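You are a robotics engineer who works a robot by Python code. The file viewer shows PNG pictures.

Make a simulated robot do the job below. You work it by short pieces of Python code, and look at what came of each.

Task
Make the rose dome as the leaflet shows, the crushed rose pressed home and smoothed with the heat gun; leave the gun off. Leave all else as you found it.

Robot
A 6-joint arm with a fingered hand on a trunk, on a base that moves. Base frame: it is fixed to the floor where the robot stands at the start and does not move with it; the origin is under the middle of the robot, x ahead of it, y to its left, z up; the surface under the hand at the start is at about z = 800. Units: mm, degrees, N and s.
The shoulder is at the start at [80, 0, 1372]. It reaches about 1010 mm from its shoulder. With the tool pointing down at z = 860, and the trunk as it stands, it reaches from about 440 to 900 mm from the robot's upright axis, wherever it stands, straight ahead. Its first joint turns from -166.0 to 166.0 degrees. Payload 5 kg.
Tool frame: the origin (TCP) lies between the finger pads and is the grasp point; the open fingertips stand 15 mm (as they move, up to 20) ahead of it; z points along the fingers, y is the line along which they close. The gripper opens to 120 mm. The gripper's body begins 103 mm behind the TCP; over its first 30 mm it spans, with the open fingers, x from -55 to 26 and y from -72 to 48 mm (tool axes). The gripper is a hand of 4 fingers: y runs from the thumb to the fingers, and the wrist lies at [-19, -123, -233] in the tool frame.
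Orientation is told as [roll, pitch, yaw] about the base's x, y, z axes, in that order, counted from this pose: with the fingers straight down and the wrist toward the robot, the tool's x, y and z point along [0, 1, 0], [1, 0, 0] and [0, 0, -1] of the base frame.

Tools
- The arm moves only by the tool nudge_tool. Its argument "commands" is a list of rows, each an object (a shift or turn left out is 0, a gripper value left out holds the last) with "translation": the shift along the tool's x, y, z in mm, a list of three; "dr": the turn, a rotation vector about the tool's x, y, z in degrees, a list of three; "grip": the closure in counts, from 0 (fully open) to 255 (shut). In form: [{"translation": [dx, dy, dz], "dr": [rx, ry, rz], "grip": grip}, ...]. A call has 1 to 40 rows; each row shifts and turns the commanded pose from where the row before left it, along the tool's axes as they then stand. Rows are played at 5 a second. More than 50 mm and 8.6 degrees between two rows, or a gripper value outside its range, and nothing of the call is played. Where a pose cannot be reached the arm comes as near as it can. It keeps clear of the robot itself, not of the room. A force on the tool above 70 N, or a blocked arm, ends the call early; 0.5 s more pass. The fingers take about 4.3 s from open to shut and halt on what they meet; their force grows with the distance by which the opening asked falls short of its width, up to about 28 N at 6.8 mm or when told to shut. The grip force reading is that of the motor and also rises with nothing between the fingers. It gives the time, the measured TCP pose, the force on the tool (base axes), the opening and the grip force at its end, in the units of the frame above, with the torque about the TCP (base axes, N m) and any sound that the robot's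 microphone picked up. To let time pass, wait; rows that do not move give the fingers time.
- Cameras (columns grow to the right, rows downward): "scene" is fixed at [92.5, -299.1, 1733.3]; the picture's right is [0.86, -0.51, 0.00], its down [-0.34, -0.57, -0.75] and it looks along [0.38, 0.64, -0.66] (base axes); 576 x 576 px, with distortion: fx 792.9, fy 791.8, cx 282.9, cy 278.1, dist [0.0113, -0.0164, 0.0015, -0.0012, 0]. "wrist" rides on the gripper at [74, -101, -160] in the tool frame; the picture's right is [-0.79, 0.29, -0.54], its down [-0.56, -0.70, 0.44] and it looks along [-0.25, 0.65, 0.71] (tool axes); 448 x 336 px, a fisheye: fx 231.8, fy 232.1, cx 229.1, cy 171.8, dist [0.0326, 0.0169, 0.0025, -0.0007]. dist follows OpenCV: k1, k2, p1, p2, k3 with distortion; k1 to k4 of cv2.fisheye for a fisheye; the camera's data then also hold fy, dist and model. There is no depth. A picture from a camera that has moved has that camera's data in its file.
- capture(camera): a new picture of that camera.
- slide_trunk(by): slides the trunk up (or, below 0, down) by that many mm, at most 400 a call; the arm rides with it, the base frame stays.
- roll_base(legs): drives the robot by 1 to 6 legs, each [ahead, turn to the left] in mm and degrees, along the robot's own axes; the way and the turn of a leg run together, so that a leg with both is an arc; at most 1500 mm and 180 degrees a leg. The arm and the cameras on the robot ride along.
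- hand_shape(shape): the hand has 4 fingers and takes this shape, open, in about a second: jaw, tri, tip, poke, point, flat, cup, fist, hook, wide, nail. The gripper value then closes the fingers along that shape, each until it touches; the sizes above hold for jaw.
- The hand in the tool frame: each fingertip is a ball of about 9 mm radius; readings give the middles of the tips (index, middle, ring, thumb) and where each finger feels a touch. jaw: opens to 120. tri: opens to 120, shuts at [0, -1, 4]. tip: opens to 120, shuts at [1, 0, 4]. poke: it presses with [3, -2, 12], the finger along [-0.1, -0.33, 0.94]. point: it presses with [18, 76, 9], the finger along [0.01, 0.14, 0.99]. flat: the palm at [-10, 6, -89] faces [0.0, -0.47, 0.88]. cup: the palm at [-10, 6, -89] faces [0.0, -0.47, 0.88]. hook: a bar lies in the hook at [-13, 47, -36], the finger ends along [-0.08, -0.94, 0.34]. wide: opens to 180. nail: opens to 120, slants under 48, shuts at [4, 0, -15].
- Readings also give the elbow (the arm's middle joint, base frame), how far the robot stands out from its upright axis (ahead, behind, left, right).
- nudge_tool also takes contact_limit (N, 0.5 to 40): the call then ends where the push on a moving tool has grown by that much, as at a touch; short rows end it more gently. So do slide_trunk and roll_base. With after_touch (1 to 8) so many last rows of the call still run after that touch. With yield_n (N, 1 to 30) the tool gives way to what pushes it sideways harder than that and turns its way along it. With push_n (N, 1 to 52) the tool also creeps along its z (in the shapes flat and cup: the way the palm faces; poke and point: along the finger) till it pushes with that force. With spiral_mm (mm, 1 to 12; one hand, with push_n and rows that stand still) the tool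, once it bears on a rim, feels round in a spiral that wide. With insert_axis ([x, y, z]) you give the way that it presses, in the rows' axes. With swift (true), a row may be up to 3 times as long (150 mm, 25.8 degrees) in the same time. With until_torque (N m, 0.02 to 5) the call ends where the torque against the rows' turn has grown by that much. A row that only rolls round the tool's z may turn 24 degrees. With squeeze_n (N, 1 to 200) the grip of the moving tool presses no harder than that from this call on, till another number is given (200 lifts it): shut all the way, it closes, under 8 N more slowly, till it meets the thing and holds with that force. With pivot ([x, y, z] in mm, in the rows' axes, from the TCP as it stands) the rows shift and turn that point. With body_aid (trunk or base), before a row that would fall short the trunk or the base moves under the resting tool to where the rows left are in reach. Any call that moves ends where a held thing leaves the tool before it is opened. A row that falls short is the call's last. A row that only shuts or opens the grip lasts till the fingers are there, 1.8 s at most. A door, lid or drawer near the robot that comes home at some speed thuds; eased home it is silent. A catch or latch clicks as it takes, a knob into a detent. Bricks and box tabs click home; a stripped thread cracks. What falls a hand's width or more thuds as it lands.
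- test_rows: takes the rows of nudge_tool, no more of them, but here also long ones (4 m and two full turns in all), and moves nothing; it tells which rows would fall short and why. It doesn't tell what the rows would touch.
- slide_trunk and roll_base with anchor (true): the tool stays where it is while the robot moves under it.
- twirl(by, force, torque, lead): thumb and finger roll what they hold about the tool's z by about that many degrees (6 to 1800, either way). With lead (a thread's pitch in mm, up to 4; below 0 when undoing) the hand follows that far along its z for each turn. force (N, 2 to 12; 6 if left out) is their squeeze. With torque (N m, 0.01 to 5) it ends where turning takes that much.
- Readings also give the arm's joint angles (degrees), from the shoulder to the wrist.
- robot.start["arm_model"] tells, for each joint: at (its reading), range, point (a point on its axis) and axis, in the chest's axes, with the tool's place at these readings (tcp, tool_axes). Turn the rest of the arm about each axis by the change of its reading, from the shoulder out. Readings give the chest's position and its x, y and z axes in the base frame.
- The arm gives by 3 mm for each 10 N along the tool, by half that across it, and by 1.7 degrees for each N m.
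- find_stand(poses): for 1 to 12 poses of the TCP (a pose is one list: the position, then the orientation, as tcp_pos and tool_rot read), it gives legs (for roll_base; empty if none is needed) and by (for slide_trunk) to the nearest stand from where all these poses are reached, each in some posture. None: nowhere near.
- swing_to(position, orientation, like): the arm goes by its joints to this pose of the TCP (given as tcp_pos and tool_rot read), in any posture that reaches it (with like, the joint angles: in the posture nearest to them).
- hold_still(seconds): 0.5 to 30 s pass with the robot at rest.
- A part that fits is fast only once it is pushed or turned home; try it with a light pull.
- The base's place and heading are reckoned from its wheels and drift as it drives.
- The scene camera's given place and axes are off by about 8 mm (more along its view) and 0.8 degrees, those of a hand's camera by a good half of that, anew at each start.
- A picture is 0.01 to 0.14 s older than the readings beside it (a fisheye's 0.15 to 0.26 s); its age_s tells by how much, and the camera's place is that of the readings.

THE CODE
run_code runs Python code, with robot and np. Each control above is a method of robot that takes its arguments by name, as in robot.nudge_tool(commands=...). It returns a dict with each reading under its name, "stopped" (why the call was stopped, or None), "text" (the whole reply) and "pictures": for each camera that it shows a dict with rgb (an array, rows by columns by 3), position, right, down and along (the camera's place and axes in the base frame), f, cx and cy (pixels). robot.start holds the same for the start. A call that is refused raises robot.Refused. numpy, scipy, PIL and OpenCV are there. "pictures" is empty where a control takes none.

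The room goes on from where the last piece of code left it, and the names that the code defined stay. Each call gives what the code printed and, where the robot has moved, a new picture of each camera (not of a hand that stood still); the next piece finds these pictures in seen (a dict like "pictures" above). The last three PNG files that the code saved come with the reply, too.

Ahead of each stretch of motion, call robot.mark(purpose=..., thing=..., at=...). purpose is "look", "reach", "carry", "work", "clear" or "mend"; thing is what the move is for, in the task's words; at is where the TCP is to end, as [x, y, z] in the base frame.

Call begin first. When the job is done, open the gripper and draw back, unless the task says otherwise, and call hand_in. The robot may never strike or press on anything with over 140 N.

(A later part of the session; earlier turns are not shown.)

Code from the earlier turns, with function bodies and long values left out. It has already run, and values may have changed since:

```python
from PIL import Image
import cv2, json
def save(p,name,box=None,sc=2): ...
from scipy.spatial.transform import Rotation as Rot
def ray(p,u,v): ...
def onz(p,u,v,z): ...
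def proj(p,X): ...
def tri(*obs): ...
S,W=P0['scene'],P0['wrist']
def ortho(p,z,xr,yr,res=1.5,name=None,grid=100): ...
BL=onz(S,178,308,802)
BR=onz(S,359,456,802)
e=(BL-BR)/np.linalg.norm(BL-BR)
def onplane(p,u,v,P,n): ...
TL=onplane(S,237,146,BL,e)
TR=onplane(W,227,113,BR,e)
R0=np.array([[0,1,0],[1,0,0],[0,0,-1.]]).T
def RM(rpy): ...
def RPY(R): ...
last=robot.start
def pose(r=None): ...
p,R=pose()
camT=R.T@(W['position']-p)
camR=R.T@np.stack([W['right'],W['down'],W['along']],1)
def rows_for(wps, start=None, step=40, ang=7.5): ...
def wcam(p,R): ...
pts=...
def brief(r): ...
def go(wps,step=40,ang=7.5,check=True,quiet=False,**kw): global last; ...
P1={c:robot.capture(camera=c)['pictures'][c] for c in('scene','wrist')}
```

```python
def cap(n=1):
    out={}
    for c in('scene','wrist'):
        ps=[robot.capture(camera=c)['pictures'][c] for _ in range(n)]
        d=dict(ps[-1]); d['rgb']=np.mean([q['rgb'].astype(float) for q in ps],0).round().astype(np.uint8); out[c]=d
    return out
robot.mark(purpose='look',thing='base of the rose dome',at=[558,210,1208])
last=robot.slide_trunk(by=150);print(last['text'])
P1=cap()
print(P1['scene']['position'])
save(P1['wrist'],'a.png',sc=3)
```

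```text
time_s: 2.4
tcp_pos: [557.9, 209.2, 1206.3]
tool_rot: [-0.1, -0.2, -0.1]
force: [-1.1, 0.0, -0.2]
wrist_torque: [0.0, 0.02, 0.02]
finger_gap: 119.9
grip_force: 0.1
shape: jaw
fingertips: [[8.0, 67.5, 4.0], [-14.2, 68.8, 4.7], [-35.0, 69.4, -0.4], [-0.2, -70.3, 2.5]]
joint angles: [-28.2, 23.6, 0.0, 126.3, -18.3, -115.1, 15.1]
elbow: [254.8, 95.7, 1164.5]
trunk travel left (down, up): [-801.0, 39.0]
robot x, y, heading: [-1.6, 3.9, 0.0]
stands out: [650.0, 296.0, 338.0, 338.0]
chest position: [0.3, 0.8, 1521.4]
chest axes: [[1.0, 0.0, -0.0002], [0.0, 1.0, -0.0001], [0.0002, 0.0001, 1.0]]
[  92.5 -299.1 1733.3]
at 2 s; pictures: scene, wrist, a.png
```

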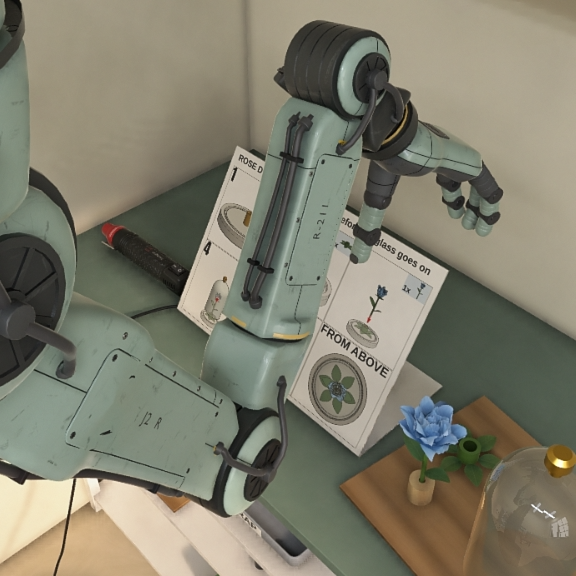

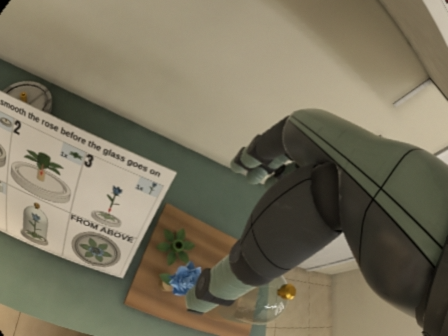

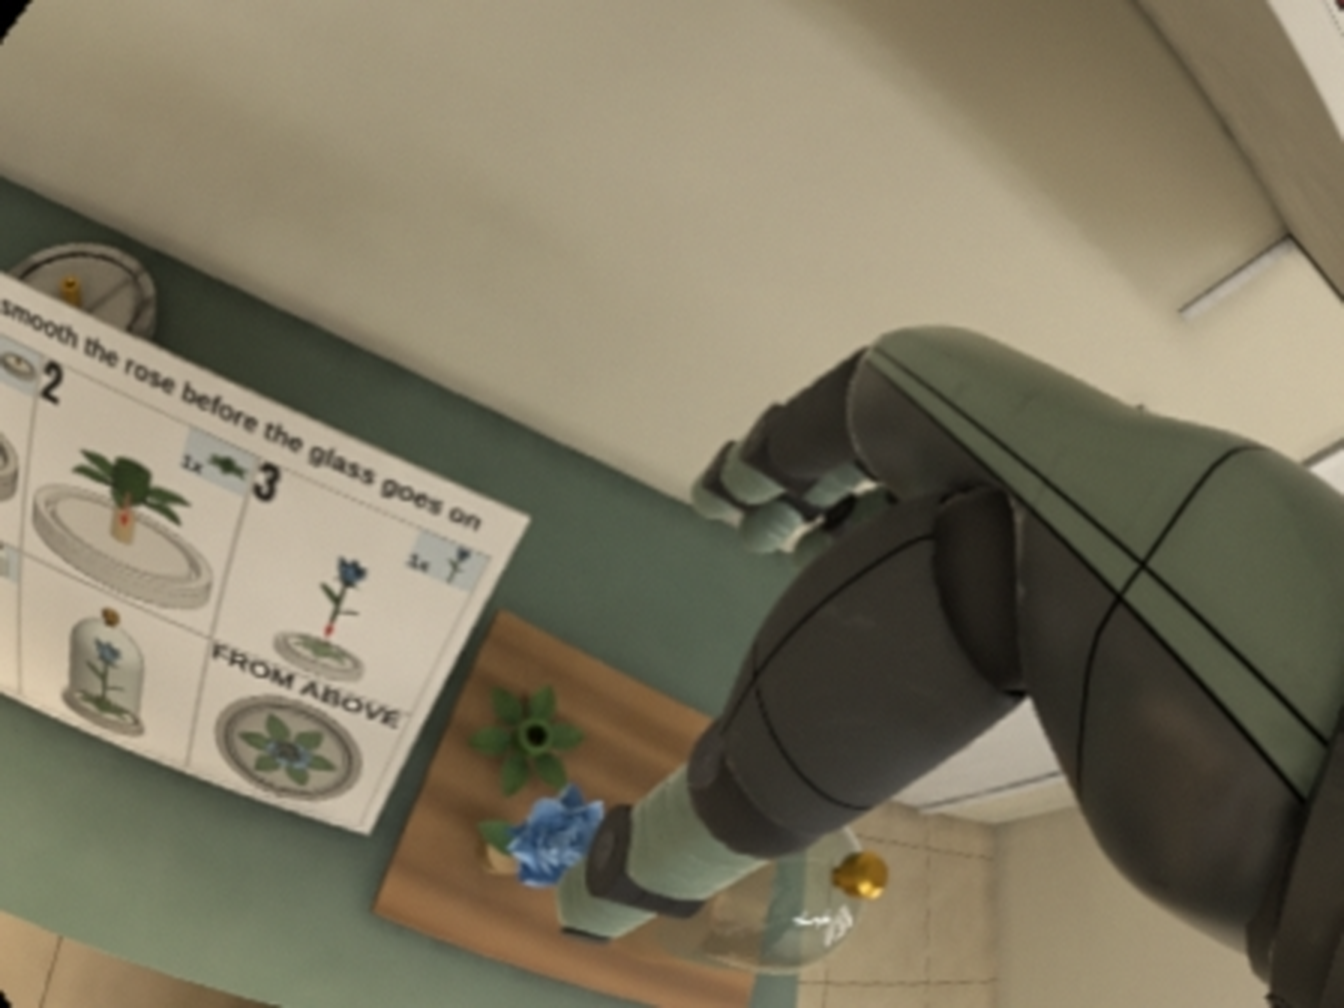

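```python
W1=P1['wrist'];S1=P1['scene']
for z in(830,845,860):print('post',onz(W1,23.5,94.5,z))
print('bracket',tri((W1,394,104),(W,440,72)))
print('TR',tri((W1,176.5,172),(W,227,113),(S1,448.5,269.5)))
print('leaf',tri((S,470,445),(W,207,230.5),(W1,178.7,245.7)))
print('knob',tri((S,560,458),(W,362,280),(W1,289,291)))
ortho(W1,820,(100,1100),(-500,1100),1.4,'a.png')
def persp(p,target,fov=40,size=800,up=(0,0,1),name=None):
    a=np.array(target,float)-p['position'];a/=np.linalg.norm(a)
    r=np.cross(a,up);r/=np.linalg.norm(r);d=np.cross(a,r);f=size/2/np.tan(np.radians(fov/2))
    u,v=np.meshgrid(np.arange(size),np.arange(size))
    D=a+((u-size/2)/f)[...,None]*r+((v-size/2)/f)[...,None]*d
    uv=proj(p,D.reshape(-1,3)*1000+p['position']).reshape(size,size,2).astype(np.float32)
    im=cv2.remap(p['rgb'],uv[...,0],uv[...,1],cv2.INTER_CUBIC)
    q=dict(rgb=im,position=p['position'],right=r,down=d,along=a,f=f,fy=f,cx=size/2,cy=size/2,dist=np.zeros(5),model='radial')
    if name: Image.fromarray(im).save(name)
    return q
q=persp(W1,(900,-100,1400),100,1000,name='b.png')
nd=np.array([0.975,0.224,0])
for uv in[(394,104),(430,81),(380,0),(447,98),(425,0),(447,42)]:
    o,d=ray(W1,*uv);print(uv,d,onplane(W1,*uv,nd*986,nd))
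```

```text
post [742.74 721.38 830.  ]
post [734.72 709.11 845.  ]
post [726.7  696.84 860.  ]
bracket (array([1035.5,  -86.9, 1321.7]), [0.6, 0.6])
TR (array([ 668.3,  258. , 1062.7]), [0.6, 1.1, 0.7])
leaf (array([650.2, 143.5, 833.6]), [2.0, 1.3, 2.2])
knob (array([ 585.4,  -24. , 1053.2]), [0.5, 0.3, 0.7])
(394, 104) [ 0.84 -0.54 -0.06] [1031.68  -85.26 1321.94]
(430, 81) [ 0.83 -0.54  0.1 ] [1033.13  -91.57 1435.5 ]
(380, 0) [ 0.96 -0.23  0.14] [ 975.58  158.91 1442.44]
(447, 98) [ 0.78 -0.61  0.12] [1053.8  -181.54 1456.33]
(425, 0) [ 0.91 -0.32  0.26] [ 990.19   95.33 1519.42]
(447, 42) [ 0.85 -0.47  0.23] [1017.53  -23.66 1518.44]
at 2 s; pictures: a.png, b.png
```

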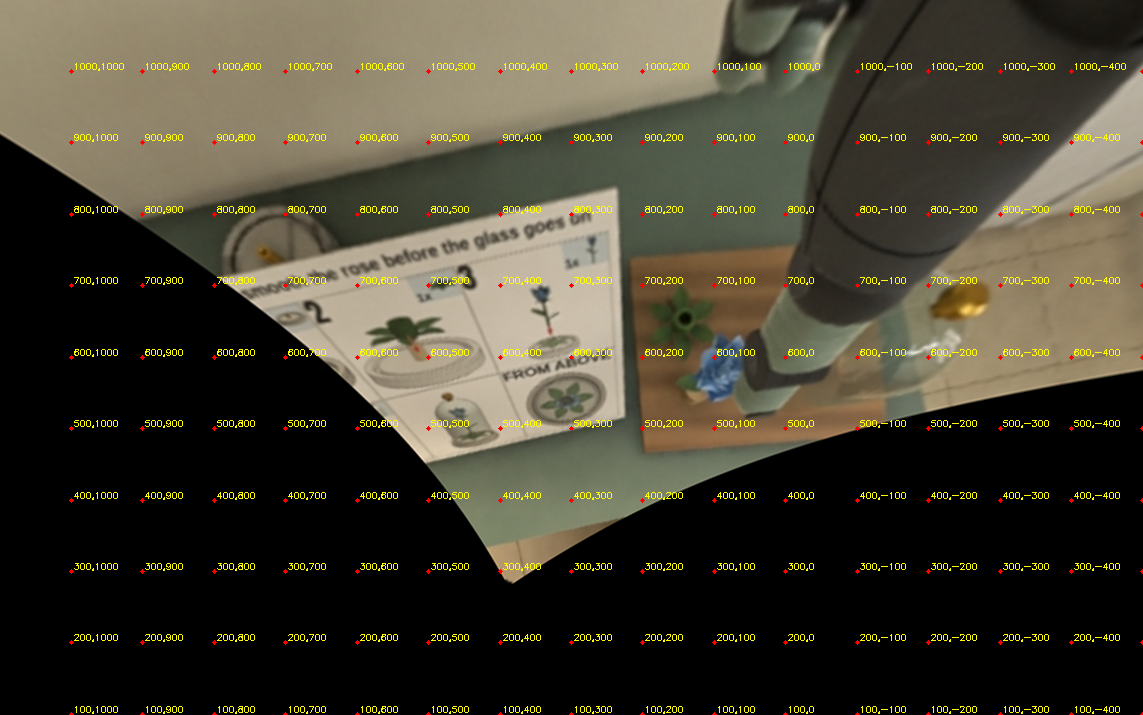

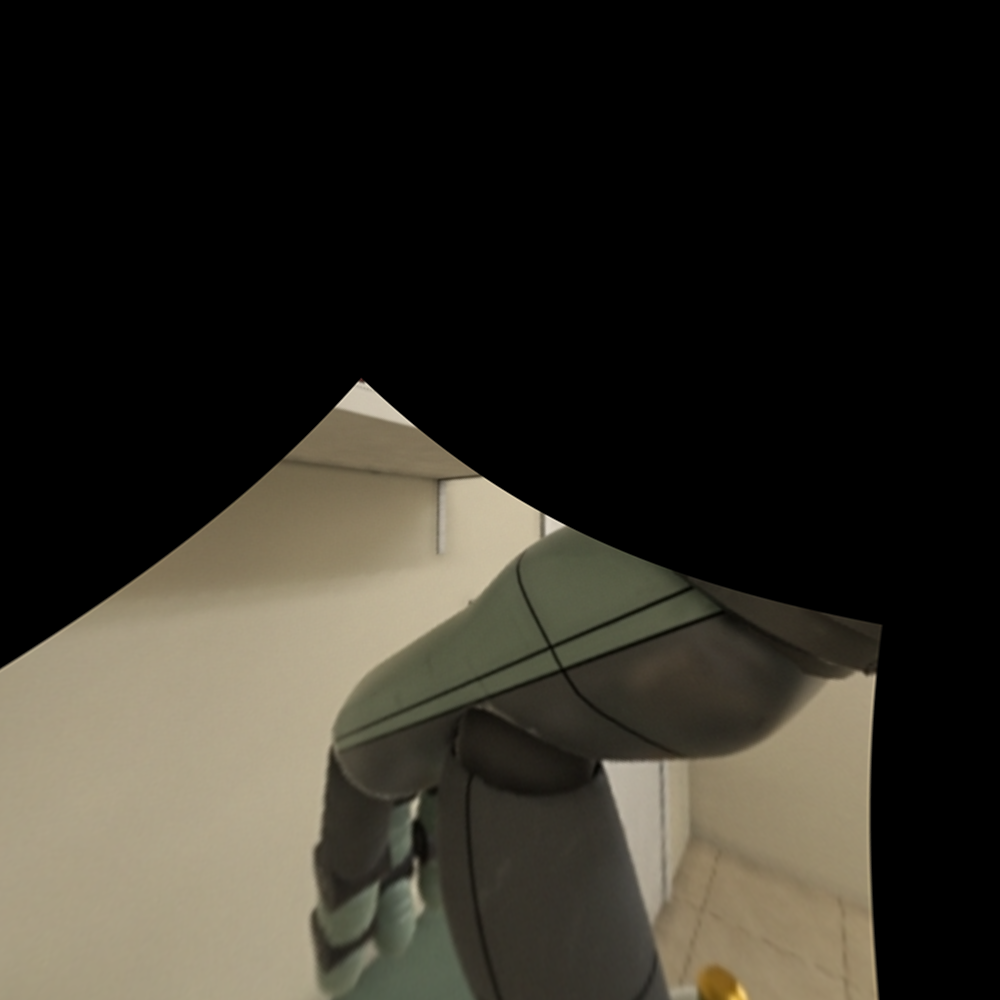

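```python
TH=np.degrees(np.arctan2(0.224,0.975))
ed=np.array([np.cos(np.radians(TH)),np.sin(np.radians(TH)),0]);es=np.array([-ed[1],ed[0],0]);ez=np.array([0,0,1.])
def T(d,s,z): return d*ed+s*es+z*ez
def toT(X): X=np.array(X,float);return np.stack([X@ed,X@es,X@ez],-1)
print(TH,'shadow',toT(onplane(S,470,0,ed*986,ed)),toT(onplane(S,575,25,ed*986,ed)))
for n,X in dict(base=(735,709,845),leaf=(651,144,833),rose=(556,128,805),dome=(585,-24,1053),guntip=onz(S,106,230,850),gunsw=onz(S,177,269,850),cord=onz(S,96,345,802),wallL=onz(S,52,247,800),wallC=onz(S,250,150,800),front=onz(S,340,574,800)).items():print(n,toT(X))
for yaw in(0,-45,-70):
    ps=[[735,709,850,0,0,TH+yaw],[651,144,825,0,0,TH-30],[585,-24,1050,0,0,TH-40],list(T(580,620,830))+[0,0,TH]]
    r=robot.find_stand(poses=ps);print(yaw,r['text'])
save(S1,'a.png',(0,420,360,576),3.5)
```

```text
12.938810625876908 shadow [ 986.    314.48 1275.97] [ 986.    148.87 1291.91]
base [875.09 526.42 845.  ]
leaf [666.71  -5.42 833.  ]
rose [570.54   0.26 805.  ]
dome [ 564.77 -154.38 1053.  ]
guntip [564.52 723.01 850.  ]
gunsw [591.3  550.17 850.  ]
cord [412.51 537.9  802.  ]
wallL [493.9  807.34 800.  ]
wallC [980.23 803.43 800.  ]
front [414.89  -1.8  800.  ]
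0 legs: [[0.0, -90.0], [-450.0, 0.0], [0.0, 90.0]]
by: -300.0
-45 legs: [[0.0, -90.0], [-450.0, 0.0], [0.0, 90.0]]
by: -300.0
-70 legs: [[0.0, -90.0], [-450.0, 0.0], [0.0, 90.0]]
by: -300.0
at 2 s; pictures: scene, wrist, a.png
```

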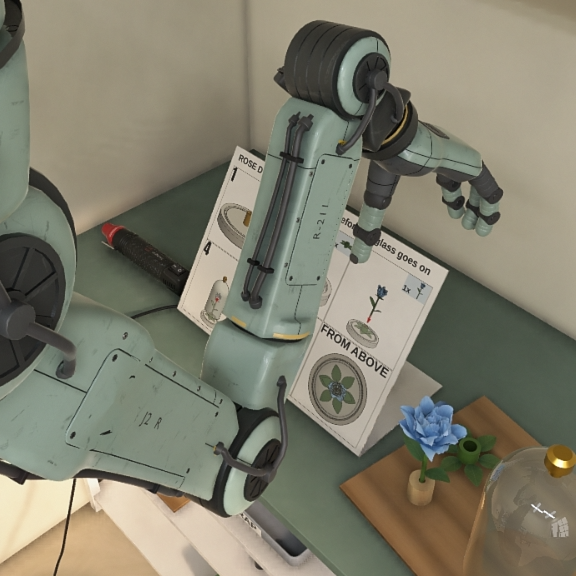

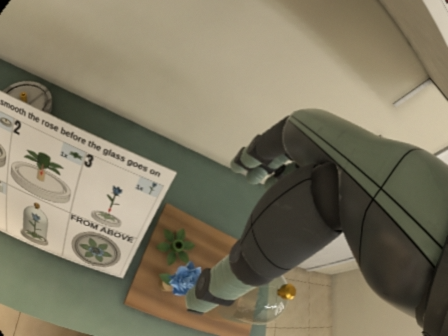

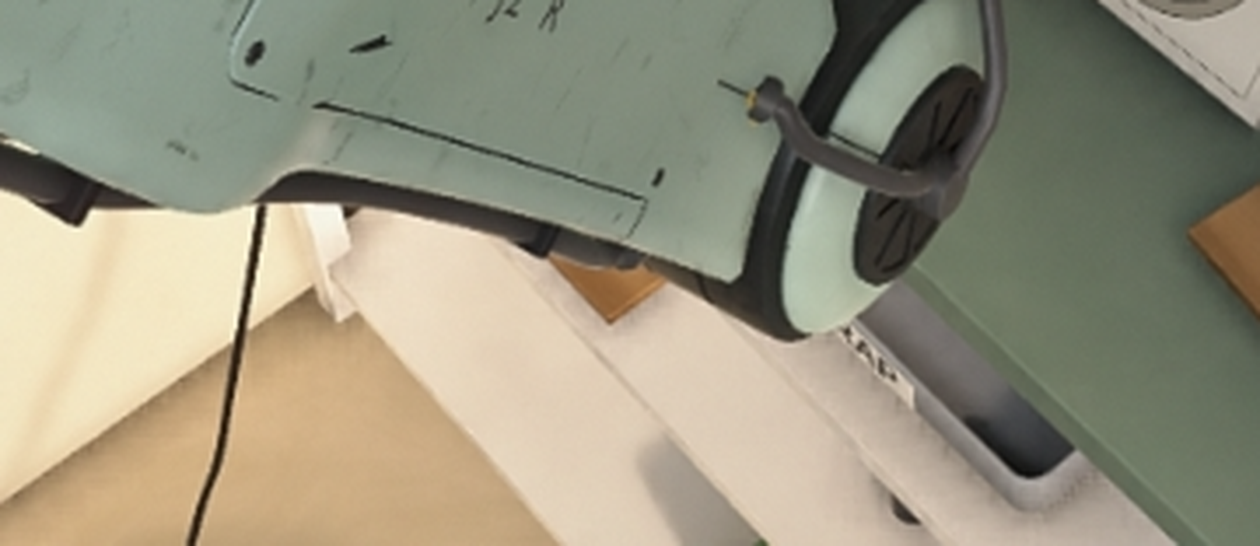

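```python
for uv in[(75,480),(63,553),(55,576),(0,563),(97,512),(160,576)]:
    print(uv,'floor',toT(onz(S,*uv,0)),'at s=538',toT(onplane(S,*uv,T(0,538,0),es)))
am=robot.start['arm_model'];AT=np.array(am['at']);PT=np.array(am['point']);AX=np.array(am['axis']);TCP0=np.array(am['tcp']);TA=np.array(am['tool_axes']).T
RNG=np.array(am['range']);IDX=[0,1,3,4,5,6]
def fk(q):
    Rr=np.eye(3);t=np.zeros(3);pts=[]
    for i in IDX:
        pts.append(Rr@PT[i]+t)
        Q=Rot.from_rotvec(AX[i]/np.linalg.norm(AX[i])*np.radians(q[i]-AT[i])).as_matrix()
        t=t+Rr@(PT[i]-Q@PT[i]);Rr=Rr@Q
    return Rr@TCP0+t,Rr@TA,np.array(pts)
from scipy.optimize import least_squares
def Rz(a): return Rot.from_euler('z',a,degrees=True).as_matrix()
def ik(p,R,st,q0=None):
    # st: x,y,heading,chest z
    C=Rz(st[2]);o=np.array([st[0],st[1],st[3]]);pl=C.T@(np.array(p)-o);Rl=C.T@R
    if q0 is None:
        w=pl+Rl@np.array([-19,-123,-233.]);q0=np.array([-np.degrees(np.arctan2(w[1],w[0]-80)),30,0,60,0,-60,0.])
    def full(x): q=np.zeros(7);q[IDX]=x;return q
    def f(x):
        a,b,_=fk(full(x));return np.r_[a-pl,300*Rot.from_matrix(b.T@Rl).as_rotvec()]
    x0=np.clip(np.array(q0,float)[IDX],RNG[IDX,0]+.1,RNG[IDX,1]-.1)
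    s_=least_squares(f,x0,bounds=(RNG[IDX,0],RNG[IDX,1]),max_nfev=60)
    q=full(s_.x);pts=fk(q)[2]@C.T+o
    return q,float(np.linalg.norm(s_.fun)),pts
LB0=T(561,101,802);LU=T(712,101,1062)-LB0;LV=T(0,416,0)
def dleaf(X):
    X=np.atleast_2d(X)-LB0;a=np.clip(X@LU/(LU@LU),0,1);b=np.clip(X@LV/(LV@LV),0,1)
    return np.linalg.norm(X-a[:,None]*LU-b[:,None]*LV,axis=1)
def seg(a,b,n=20): return np.linspace(a,b,n)
def report(p,R,st,q0=None,tag=''):
    q,e,pts=ik(p,R,st,q0)
    print(tag,'q',q[IDX].round(),'err %.1f'%e,'elbow',toT(pts[2]).round(),'wrist',toT(pts[4]).round(),'leaflet: fore %.0f hand %.0f cam %.0f'%(dleaf(seg(pts[2],pts[4])).min(),dleaf(seg(pts[4],p+R@[-15,0,-90])).min(),dleaf(p+R@camT).min()))
    return q
def stand(d,s,h,z): X=T(d,s,0);return [X[0],X[1],TH+h,z]
for st in[(60,400,0,1370),(60,400,0,1450),(90,430,0,1420),(90,300,0,1370)]:
    print(st)
    for yaw in(-30,-45,-60,-80):
        report(T(875,527,845),RM([0,0,TH+yaw]),stand(*st),tag=yaw)
```

```text
(75, 480) floor [444.38 904.86   0.  ] at s=538 [317.42 538.   522.46]
(63, 553) floor [314.32 750.6    0.  ] at s=538 [256.08 538.   346.72]
(55, 576) floor [270.24 713.37   0.  ] at s=538 [228.   538.   296.38]
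(0, 563) floor [194.27 829.9    0.  ] at s=538 [150.54 538.   442.99]
(97, 512) floor [433.49 788.04   0.  ] at s=538 [340.24 538.   393.91]
(160, 576) floor [445.65 546.68   0.  ] at s=538 [441.38 538.    17.52]
(60, 400, 0, 1370)
-30 q [-16.  42.  52. -27. -69.  50.] err 0.0 elbow [ 429.  480. 1093.] wrist [ 759.  572. 1078.] leaflet: fore 44 hand 74 cam 177
-45 q [-18.  47.  41. -34. -73.  68.] err 0.0 elbow [ 451.  498. 1123.] wrist [ 774.  600. 1078.] leaflet: fore 67 hand 103 cam 204
-60 q [-19.  62.  12. -39. -70.  91.] err 1.4 elbow [ 497.  521. 1211.] wrist [ 795.  623. 1078.] leaflet: fore 95 hand 129 cam 229
-80 q [-19.  63.  12. -37. -79. 107.] err 31.8 elbow [ 498.  524. 1217.] wrist [ 797.  629. 1088.] leaflet: fore 104 hand 133 cam 257
(60, 400, 0, 1450)
-30 q [-16.  46.  30. -33. -53.  60.] err 0.0 elbow [ 450.  486. 1198.] wrist [ 759.  572. 1078.] leaflet: fore 54 hand 74 cam 177
-45 q [-17.  55.  12. -40. -54.  83.] err 9.4 elbow [ 480.  506. 1249.] wrist [ 764.  595. 1081.] leaflet: fore 79 hand 94 cam 204
-60 q [-18.  56.  12. -40. -62.  96.] err 29.5 elbow [ 480.  513. 1253.] wrist [ 765.  608. 1089.] leaflet: fore 93 hand 103 cam 229
-80 q [-19.  57.  12. -37. -72. 111.] err 58.3 elbow [ 483.  517. 1260.] wrist [ 769.  615. 1101.] leaflet: fore 105 hand 110 cam 257
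(90, 430, 0, 1420)
-30 q [-14.  35.  56. -27. -65.  49.] err 0.0 elbow [ 428.  492. 1109.] wrist [ 759.  572. 1078.] leaflet: fore 47 hand 74 cam 177
-45 q [-16.  40.  48. -34. -71.  67.] err 0.0 elbow [ 449.  509. 1132.] wrist [ 774.  600. 1078.] leaflet: fore 70 hand 103 cam 204
-60 q [-17.  48.  32. -38. -74.  86.] err 0.0 elbow [ 484.  527. 1176.] wrist [ 797.  624. 1078.] leaflet: fore 91 hand 131 cam 229
-80 q [-18.  58.  12. -37. -76. 108.] err 20.8 elbow [ 519.  541. 1238.] wrist [ 811.  635. 1086.] leaflet: fore 114 hand 143 cam 257
(90, 300, 0, 1370)
-30 q [-25.  43.  50. -31. -72.  59.] err 0.0 elbow [ 449.  429. 1100.] wrist [ 759.  572. 1078.] leaflet: fore 37 hand 74 cam 177
-45 q [-26.  50.  35. -36. -76.  77.] err 0.0 elbow [ 473.  451. 1141.] wrist [ 774.  600. 1078.] leaflet: fore 57 hand 103 cam 204
-60 q [-27.  62.  12. -38. -74.  98.] err 9.8 elbow [ 506.  473. 1213.] wrist [ 786.  617. 1081.] leaflet: fore 82 hand 121 cam 229
-80 q [-27.  63.  12. -35. -83. 113.] err 40.3 elbow [ 508.  473. 1219.] wrist [ 790.  618. 1092.] leaflet: fore 90 hand 124 cam 257
at 2 s; pictures: none, as the robot has not moved
```

```python
P1=cap(6);W1=P1['wrist'];S1=P1['scene']
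def zoom(p,name,box,sc=8,pts=None,step=10):
    im=np.array(Image.fromarray(p['rgb']).crop(box).resize((int((box[2]-box[0])*sc),int((box[3]-box[1])*sc)),Image.BICUBIC))
    f=lambda u,v:(int(round((u+.5-box[0])*sc)),int(round((v+.5-box[1])*sc)))
    for u in range(-(-box[0]//step)*step,box[2],step):
        x=f(u,0)[0];cv2.line(im,(x,0),(x,8),(255,255,0),1);cv2.putText(im,str(u),(x-12,20),0,0.4,(255,255,0),1)
    for v in range(-(-box[1]//step)*step,box[3],step):
        y=f(0,v)[1];cv2.line(im,(0,y),(8,y),(255,255,0),1);cv2.putText(im,str(v),(10,y+4),0,0.4,(255,255,0),1)
    if pts is not None:
        for u,v in proj(p,pts): cv2.circle(im,f(u,v),1,(255,0,0),-1)
    Image.fromarray(im).save(name)
def px(box,sc,x,y): return box[0]+x/sc-.5,box[1]+y/sc-.5
def circ(c,r,n=40,ax=None):
    a=np.linspace(0,2*np.pi,n,endpoint=False)
    if ax is None: u,v=np.array([1.,0,0]),np.array([0,1.,0])
    else:
        ax=np.array(ax,float)/np.linalg.norm(ax);u=np.cross(ax,[0.3,0.5,0.8]);u/=np.linalg.norm(u);v=np.cross(ax,u)
    return np.array(c,float)+r*(np.cos(a)[:,None]*u+np.sin(a)[:,None]*v)
zoom(S1,'a.png',(390,385,510,515),8)
zoom(W1,'b.png',(145,215,225,305),11)
q=persp(S1,(625,320,985),7,900,up=LU,name='c.png')
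```

```text
at 2 s; pictures: a.png, b.png, c.png
```

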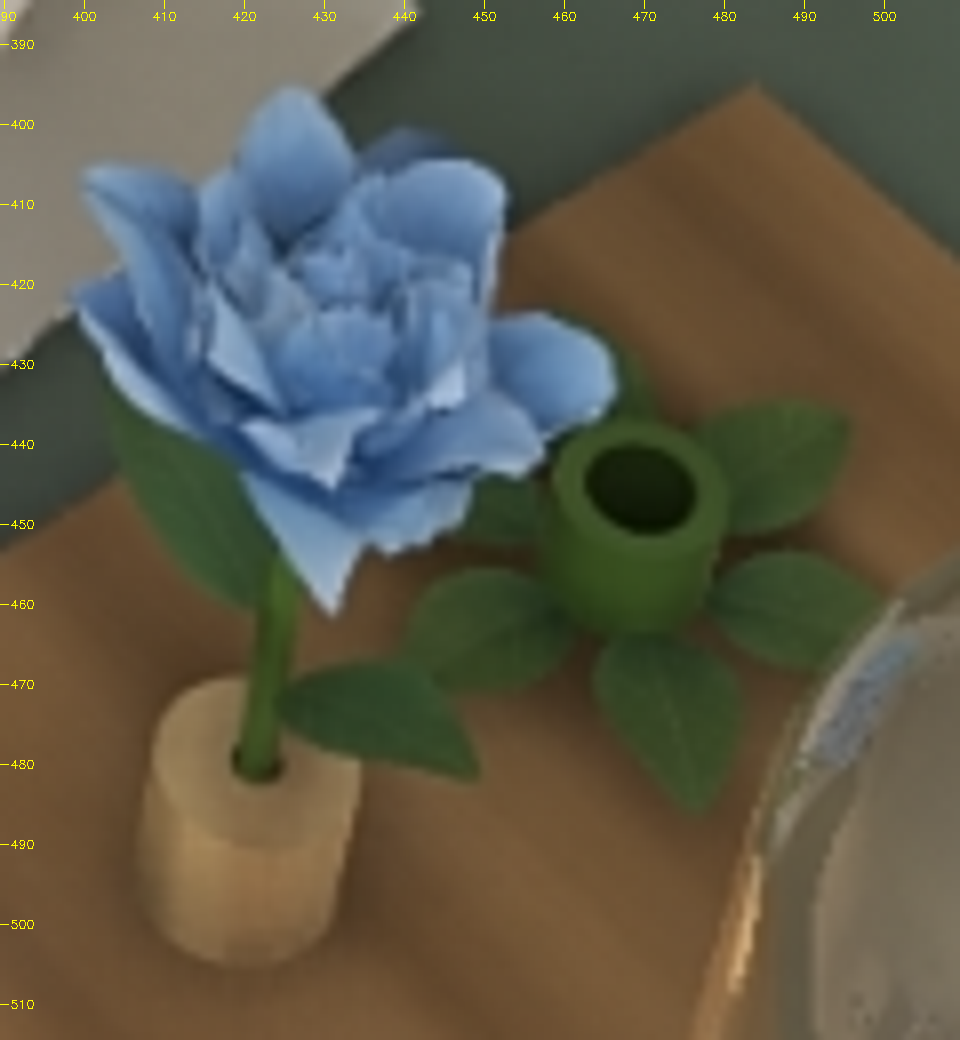

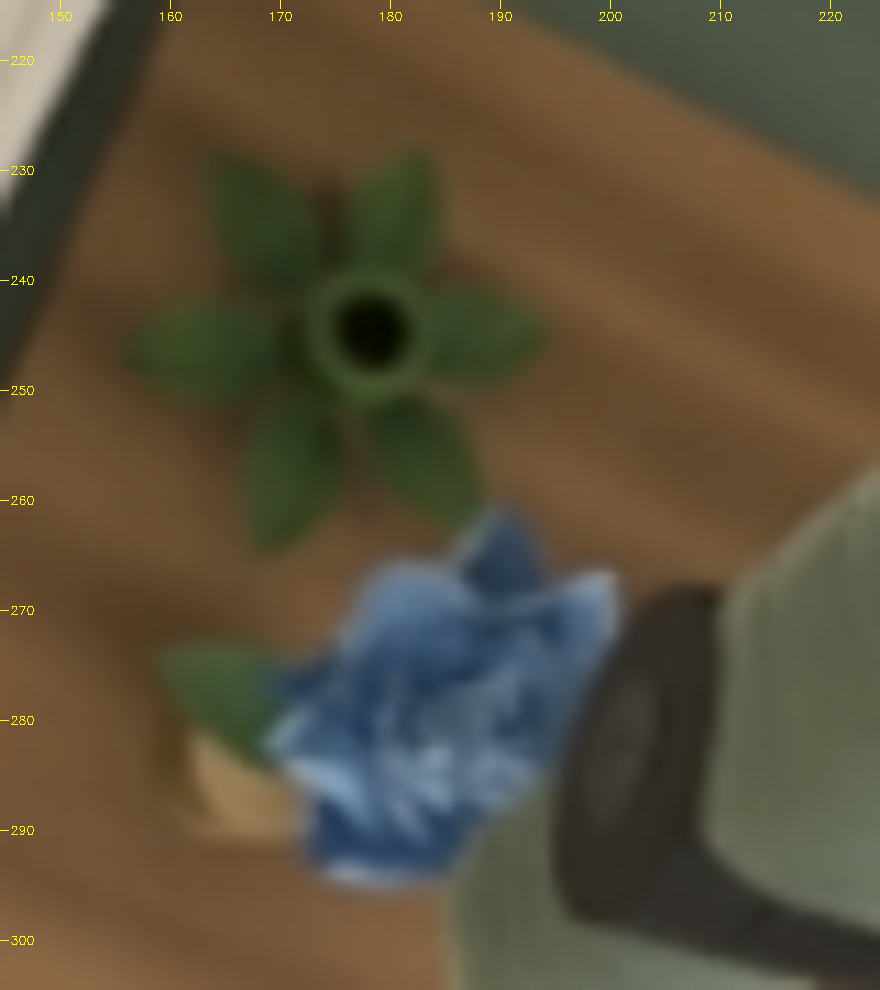

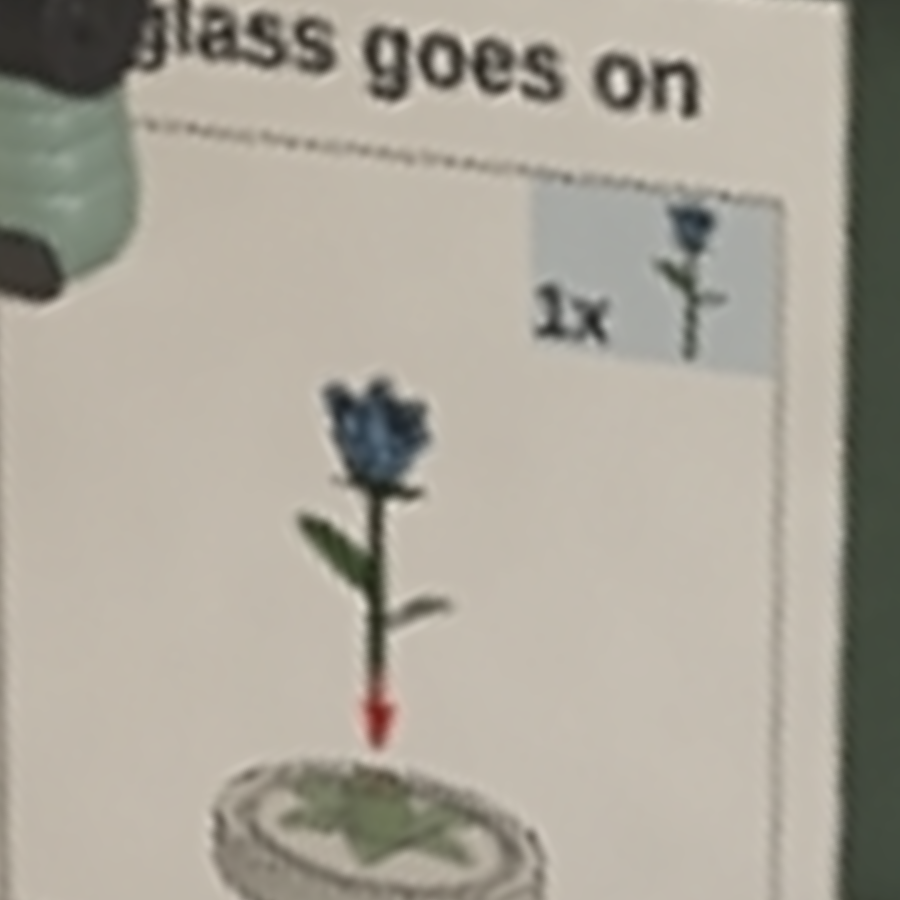

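```python
def onaxis(p,u,v,xy):
    o,d=ray(p,u,v);t=((np.array(xy)-o[:2])@d[:2])/(d[:2]@d[:2]);return o+d*t
print('leaf',tri((S,469.5,445.4),(W,207,230.2),(W1,178.4,244.7)))
hb=onz(S,419.7,494.8,805);print('holder bottom',hb)
for n,uv in dict(top=(421.7,479.7),leaf1=(422.7,472.5),leaf2=(424.3,460),bloomtop=(433,418)).items():print(n,onaxis(S,*uv,hb[:2]))
print('bloom',tri((S,433,420),(W1,186,280)))
print('leaf2 tip',tri((S,402,431),(W1,158,274)))
D=np.linalg.norm(hb-S['position']);print('mm/px',D/792.9*0.95)
zoom(S1,'a.png',(470,430,576,576),7,pts=np.vstack([circ((585.4,-24,805),62),circ((585.4,-24,965),62),circ((585.4,-24,1056),15)]))
zoom(W,'b.png',(225,235,385,336),7,pts=np.vstack([circ((585.4,-24,805),62),circ((585.4,-24,965),62),circ((585.4,-24,1056),15)]))
zoom(W1,'c.png',(0,65,70,130),14,pts=np.vstack([circ((735,709,820),80),circ((735,709,820),62),circ((735,709,848),7)]))
```

```text
leaf (array([651.5, 144.2, 831.9]), [0.8, 0.4, 1.0])
holder bottom [557.99 128.82 805.  ]
top [557.1  129.79 839.53]
leaf1 [556.73 130.19 855.52]
leaf2 [555.98 130.99 882.46]
bloomtop [556.27 130.68 968.08]
bloom (array([555.1, 134.4, 958.5]), [4.7, 4.7])
leaf2 tip (array([549.7, 174.1, 897.7]), [1.0, 1.0])
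mm/px 1.3457232803245356
at 2 s; pictures: a.png, b.png, c.png
```

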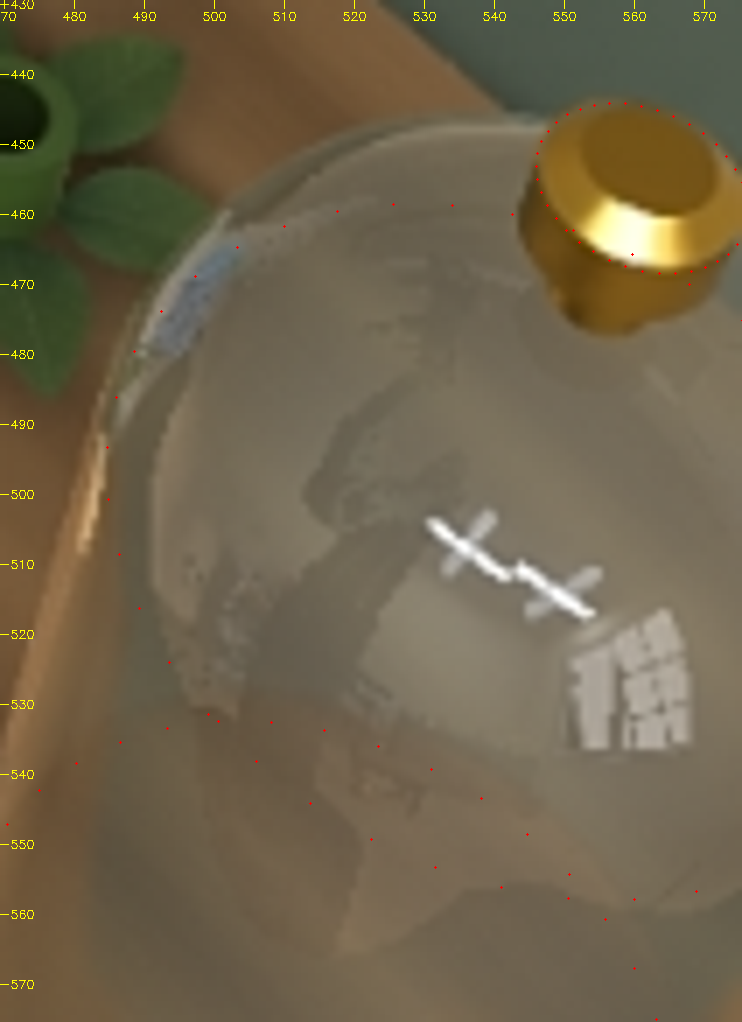

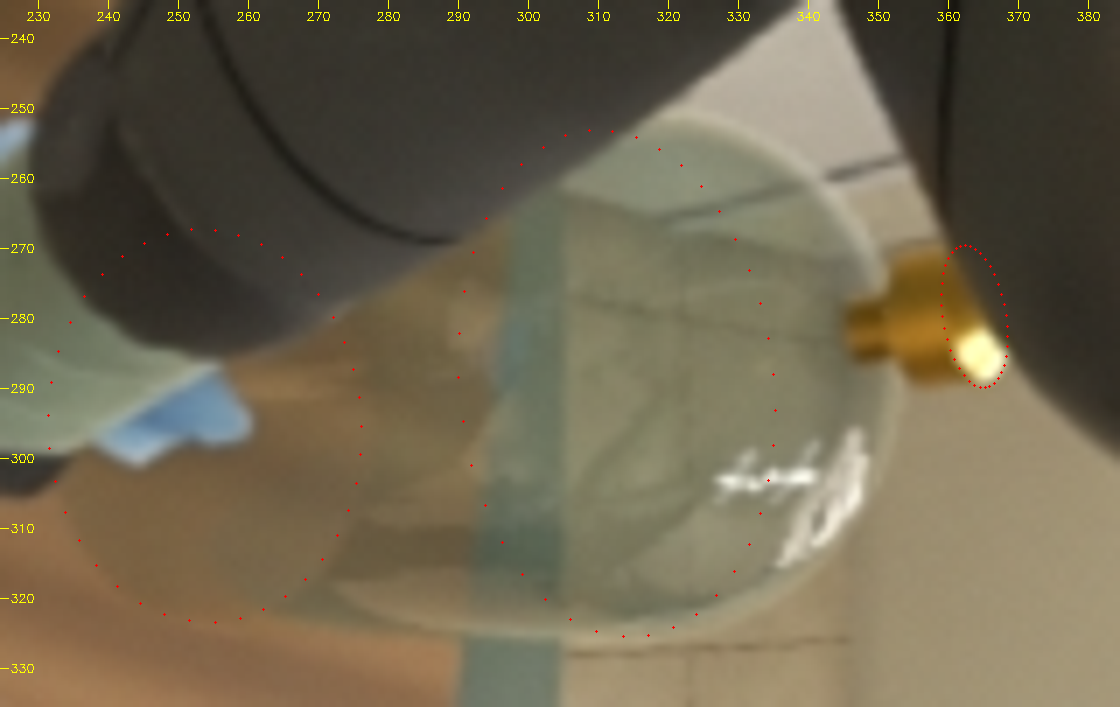

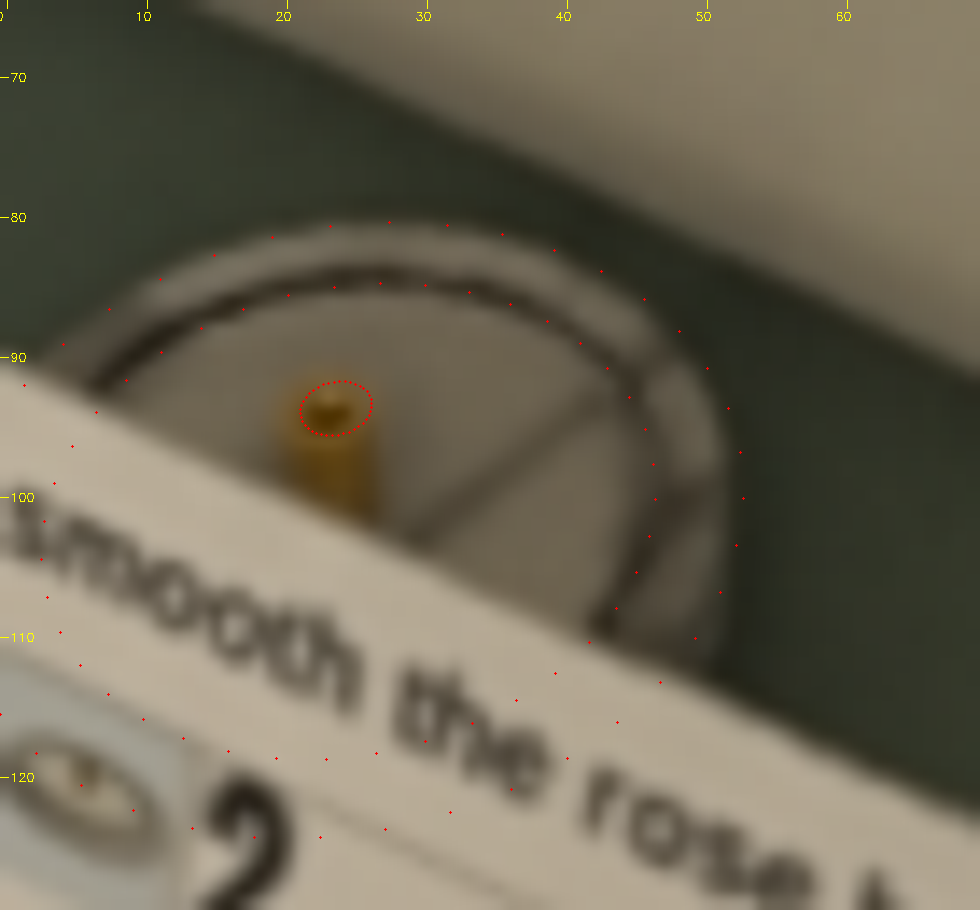

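```python
def simview(p,R,items,name=None,bg=None,sc=2):
    c=wcam(np.array(p,float),R);im=cv2.resize((bg if bg is not None else W1)['rgb'],None,fx=sc,fy=sc)
    for pts,col in items:
        for u,v in proj(c,pts): cv2.circle(im,(int((u+.5)*sc),int((v+.5)*sc)),2,col,-1)
    if name: Image.fromarray(im).save(name)
    return im
def poly(P,n=15): return np.vstack([seg(P[i],P[(i+1)%len(P)],n) for i in range(len(P))])
items=[(poly([T(300,338,250),T(-300,338,250),T(-300,-338,250),T(300,-338,250)]),(255,0,0)),(poly([T(400,800,0),T(-300,800,0),T(-300,340,0),T(400,340,0)]),(0,0,255)),(seg(T(580,530,840),T(570,730,840)),(255,255,0)),(circ(T(875,527,820),78),(255,0,255))]
ims=[]
for pT,yaw,pit in[((400,380,1180),120,0),((400,380,1180),140,0),((420,330,1180),130,10),((350,400,1160),120,15)]:
    R=RM([0,pit,TH+yaw]);p=T(*pT)
    print(robot.test_rows(commands=rows_for([(p,R)]))['text'][:150]);report(p,R,[0,0,0,1521])
    ims.append(simview(p,R,items,sc=1))
Image.fromarray(np.vstack([np.hstack(ims[:2]),np.hstack(ims[2:])])).save('a.png')
```

```text
would fall short: row 11, 13, 15, 17 (row 11: joint 5 at its end (1 is at the shoulder); short by 19.0 mm and 7.0 degrees; no clear posture reaches th
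 q [ -50.   28.  106.   45. -115.  -55.] err 37.5 elbow [ 257.  115. 1178.] wrist [ 474.  277. 1386.] leaflet: fore 399 hand 364 cam 428
would fall short: row 10, 12, 14, 16, 18, 20, 21 (row 10: joint 5 at its end (1 is at the shoulder); short by 17.0 mm and 7.0 degrees; no clear postur
 q [ -51.   30.   97.   49. -115.  -72.] err 78.8 elbow [ 266.  127. 1188.] wrist [ 498.  307. 1363.] leaflet: fore 369 hand 362 cam 396
would fall short: row 5, 7, 9, 11, 13, 15, 17, 19 (row 5: joint 5 at its end (1 is at the shoulder); short by 8.0 mm and 4.0 degrees; no clear posture
 q [ -49.   25.  107.   37. -115.  -70.] err 97.1 elbow [ 246.  103. 1168.] wrist [ 473.  266. 1365.] leaflet: fore 386 hand 357 cam 421
would fall short: row 3, 6, 9, 12, 15 (row 3: joint 5 at its end (1 is at the shoulder); short by 23.0 mm and 7.0 degrees; no clear posture reaches th
 q [ -62.   25.  108.   26. -115.  -54.] err 61.3 elbow [ 213.  141. 1169.] wrist [ 391.  349. 1373.] leaflet: fore 446 hand 405 cam 485
at 2 s; pictures: scene, wrist, a.png
```

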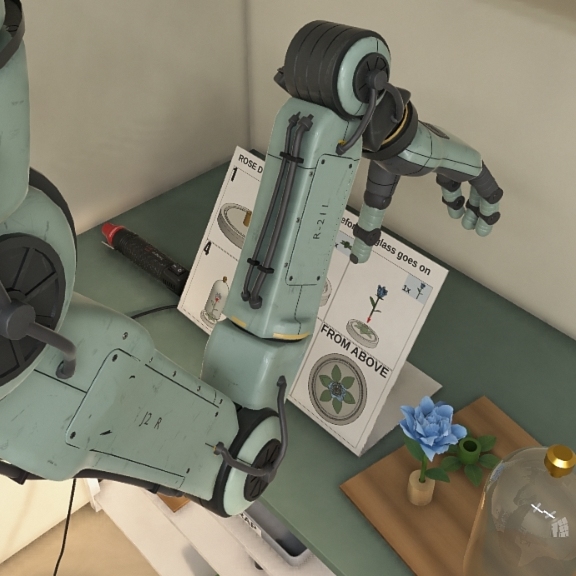

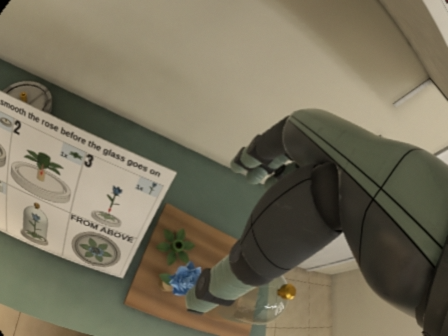

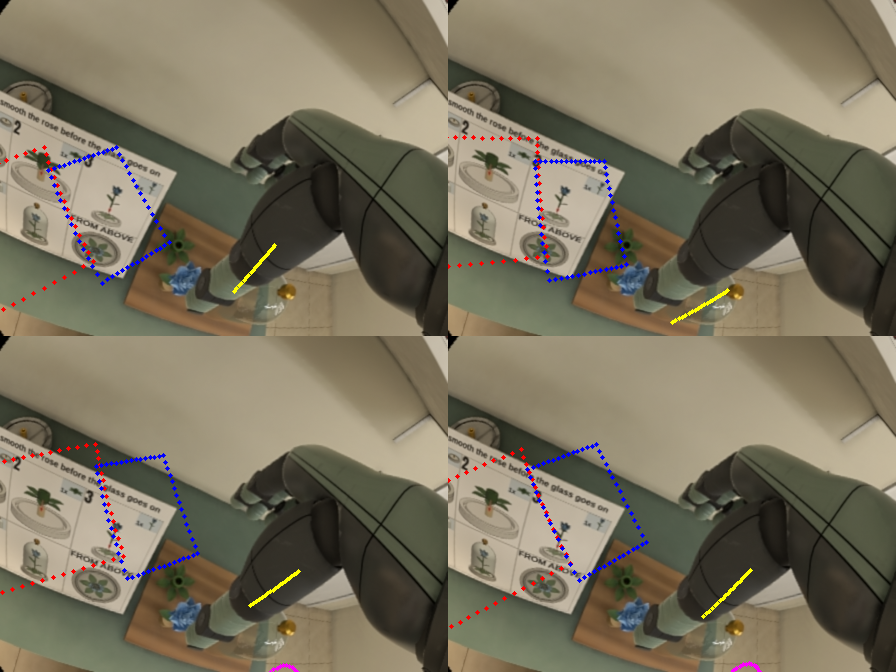

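```python
ims=[]
for pT,yaw,pit in[((420,430,1110),95,0),((420,430,1100),105,0),((400,450,1110),100,0),((430,460,1120),110,0)]:
    R=RM([0,pit,TH+yaw]);p=T(*pT)
    print(robot.test_rows(commands=rows_for([(T(535,270,1150),RM([0,0,TH+42])),(p,R)]))['text'][:150]);report(p,R,[0,0,0,1521])
    ims.append(simview(p,R,items,sc=1))
Image.fromarray(np.vstack([np.hstack(ims[:2]),np.hstack(ims[2:])])).save('a.png')
```

```text
every row is in reach
fingertips at the last pose, as now bent (base frame): [[283.0, 575.0, 1108.0], [304.0, 583.0, 1107.0], [325.0, 590.0, 1111.0], 
 q [ -54.   24.  103.   30. -102.  -41.] err 0.0 elbow [ 230.  116. 1166.] wrist [ 450.  309. 1343.] leaflet: fore 384 hand 309 cam 413
every row is in reach
fingertips at the last pose, as now bent (base frame): [[273.0, 569.0, 1097.0], [292.0, 580.0, 1096.0], [311.0, 591.0, 1101.0], 
 q [ -53.   26.   98.   34. -104.  -50.] err 0.0 elbow [ 241.  121. 1172.] wrist [ 471.  316. 1333.] leaflet: fore 363 hand 304 cam 391
every row is in reach
fingertips at the last pose, as now bent (base frame): [[254.0, 587.0, 1108.0], [274.0, 597.0, 1107.0], [294.0, 606.0, 1112.0], 
 q [ -57.   25.  102.   31. -102.  -43.] err 0.0 elbow [ 228.  127. 1170.] wrist [ 440.  332. 1343.] leaflet: fore 391 hand 326 cam 422
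every row is in reach
fingertips at the last pose, as now bent (base frame): [[271.0, 597.0, 1118.0], [289.0, 610.0, 1117.0], [308.0, 622.0, 1122.0], 
 q [ -55.   32.   92.   35. -105.  -53.] err 0.0 elbow [ 264.  148. 1197.] wrist [ 490.  351. 1353.] leaflet: fore 366 hand 306 cam 384
at 2 s; pictures: scene, wrist, a.png
```

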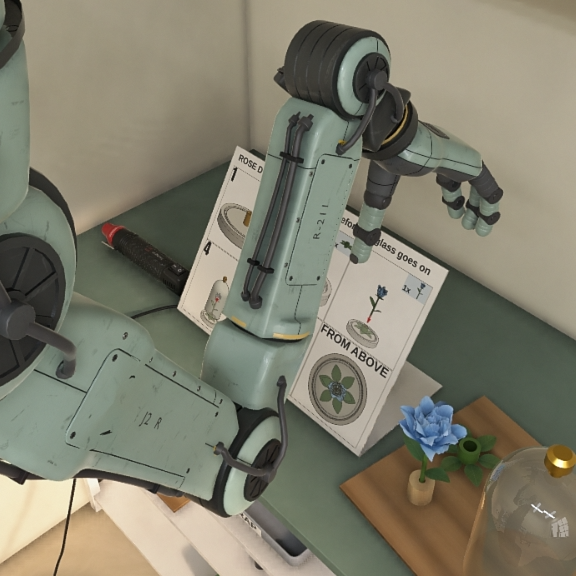

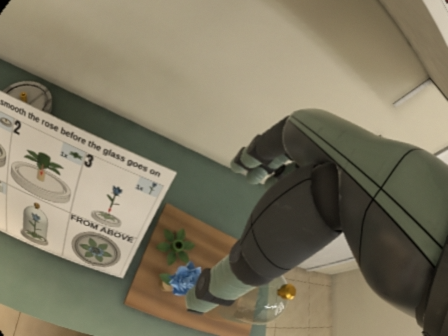

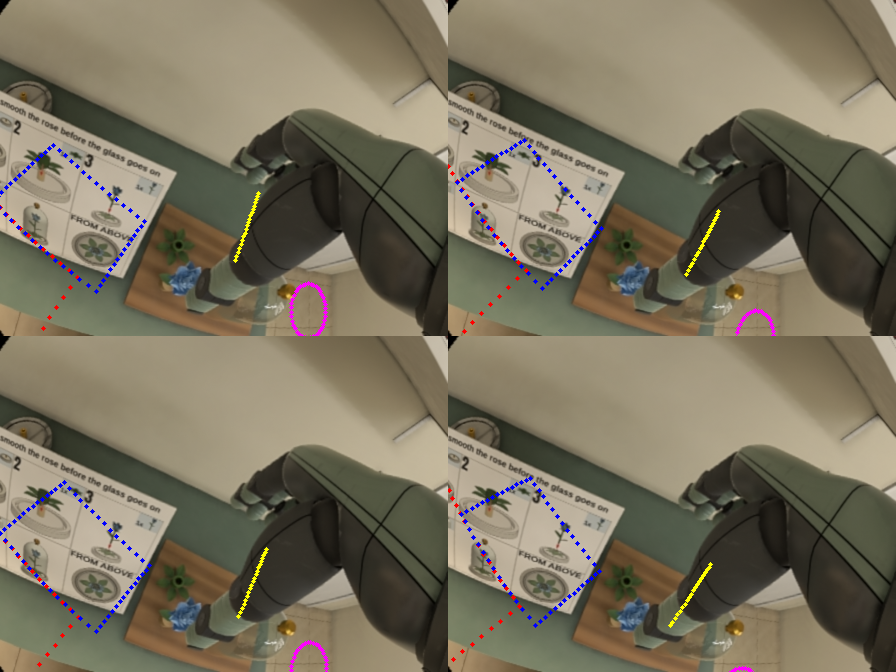

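```python
robot.mark(purpose='look',thing="floor and the heat gun's cord, before driving",at=T(420,430,1100).tolist())
r=go([(T(535,270,1150),RM([0,0,TH+42])),(T(498,322,1134),RM([0,0,TH+62]))])
P2=cap(3)
r=go([(T(420,430,1100),RM([0,0,TH+105]))])
P3=cap(3)
save(P2['wrist'],'a.png',sc=2.5);save(P3['wrist'],'b.png',sc=2.5)
```

```text
time_s: 4.9
tcp_pos: [412.5, 426.2, 1135.3]
tool_rot: [0.1, 0.0, 75.1]
force: [0.8, 0.0, 0.0]
wrist_torque: [-0.01, -0.01, 0.06]
finger_gap: 119.9
grip_force: 0.1
shape: jaw
fingertips: [[8.0, 67.5, 4.0], [-14.2, 68.8, 4.7], [-35.0, 69.4, -0.4], [-0.2, -70.3, 2.5]]
joint angles: [-43.2, 20.0, 0.0, 115.8, 19.1, -102.5, -22.0]
elbow: [210.0, 122.8, 1153.0]
joints allow a turn about the tool's z of: [80.0, -40.0]
trunk travel left (down, up): [-801.0, 39.0]
robot x, y, heading: [-1.6, 3.9, 0.0]
stands out: [482.0, 296.0, 514.0, 338.0]
chest position: [0.7, 0.4, 1522.5]
chest axes: [[1.0, 0.0, -0.0001], [0.0, 1.0, -0.0006], [0.0001, 0.0006, 1.0]]
time_s: 6.7
tcp_pos: [314.1, 512.5, 1100.7]
tool_rot: [0.1, 0.1, 118.1]
force: [0.8, -0.1, -0.4]
wrist_torque: [-0.01, -0.03, -0.03]
finger_gap: 119.9
grip_force: 0.0
shape: jaw
fingertips: [[8.0, 67.5, 4.0], [-14.2, 68.8, 4.7], [-35.0, 69.4, -0.4], [-0.2, -70.3, 2.5]]
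joint angles: [-53.2, 26.1, 0.0, 98.4, 34.2, -104.0, -50.1]
elbow: [207.6, 170.0, 1172.7]
joints allow a turn about the tool's z of: [120.0, -30.0]
trunk travel left (down, up): [-801.0, 39.0]
robot x, y, heading: [-1.6, 3.9, 0.0]
stands out: [450.0, 296.0, 608.0, 338.0]
chest position: [0.4, 0.9, 1521.7]
chest axes: [[1.0, 0.0, -0.0001], [0.0, 1.0, 0.0], [0.0001, 0.0, 1.0]]
at 7 s; pictures: scene, wrist, a.png, b.png
```

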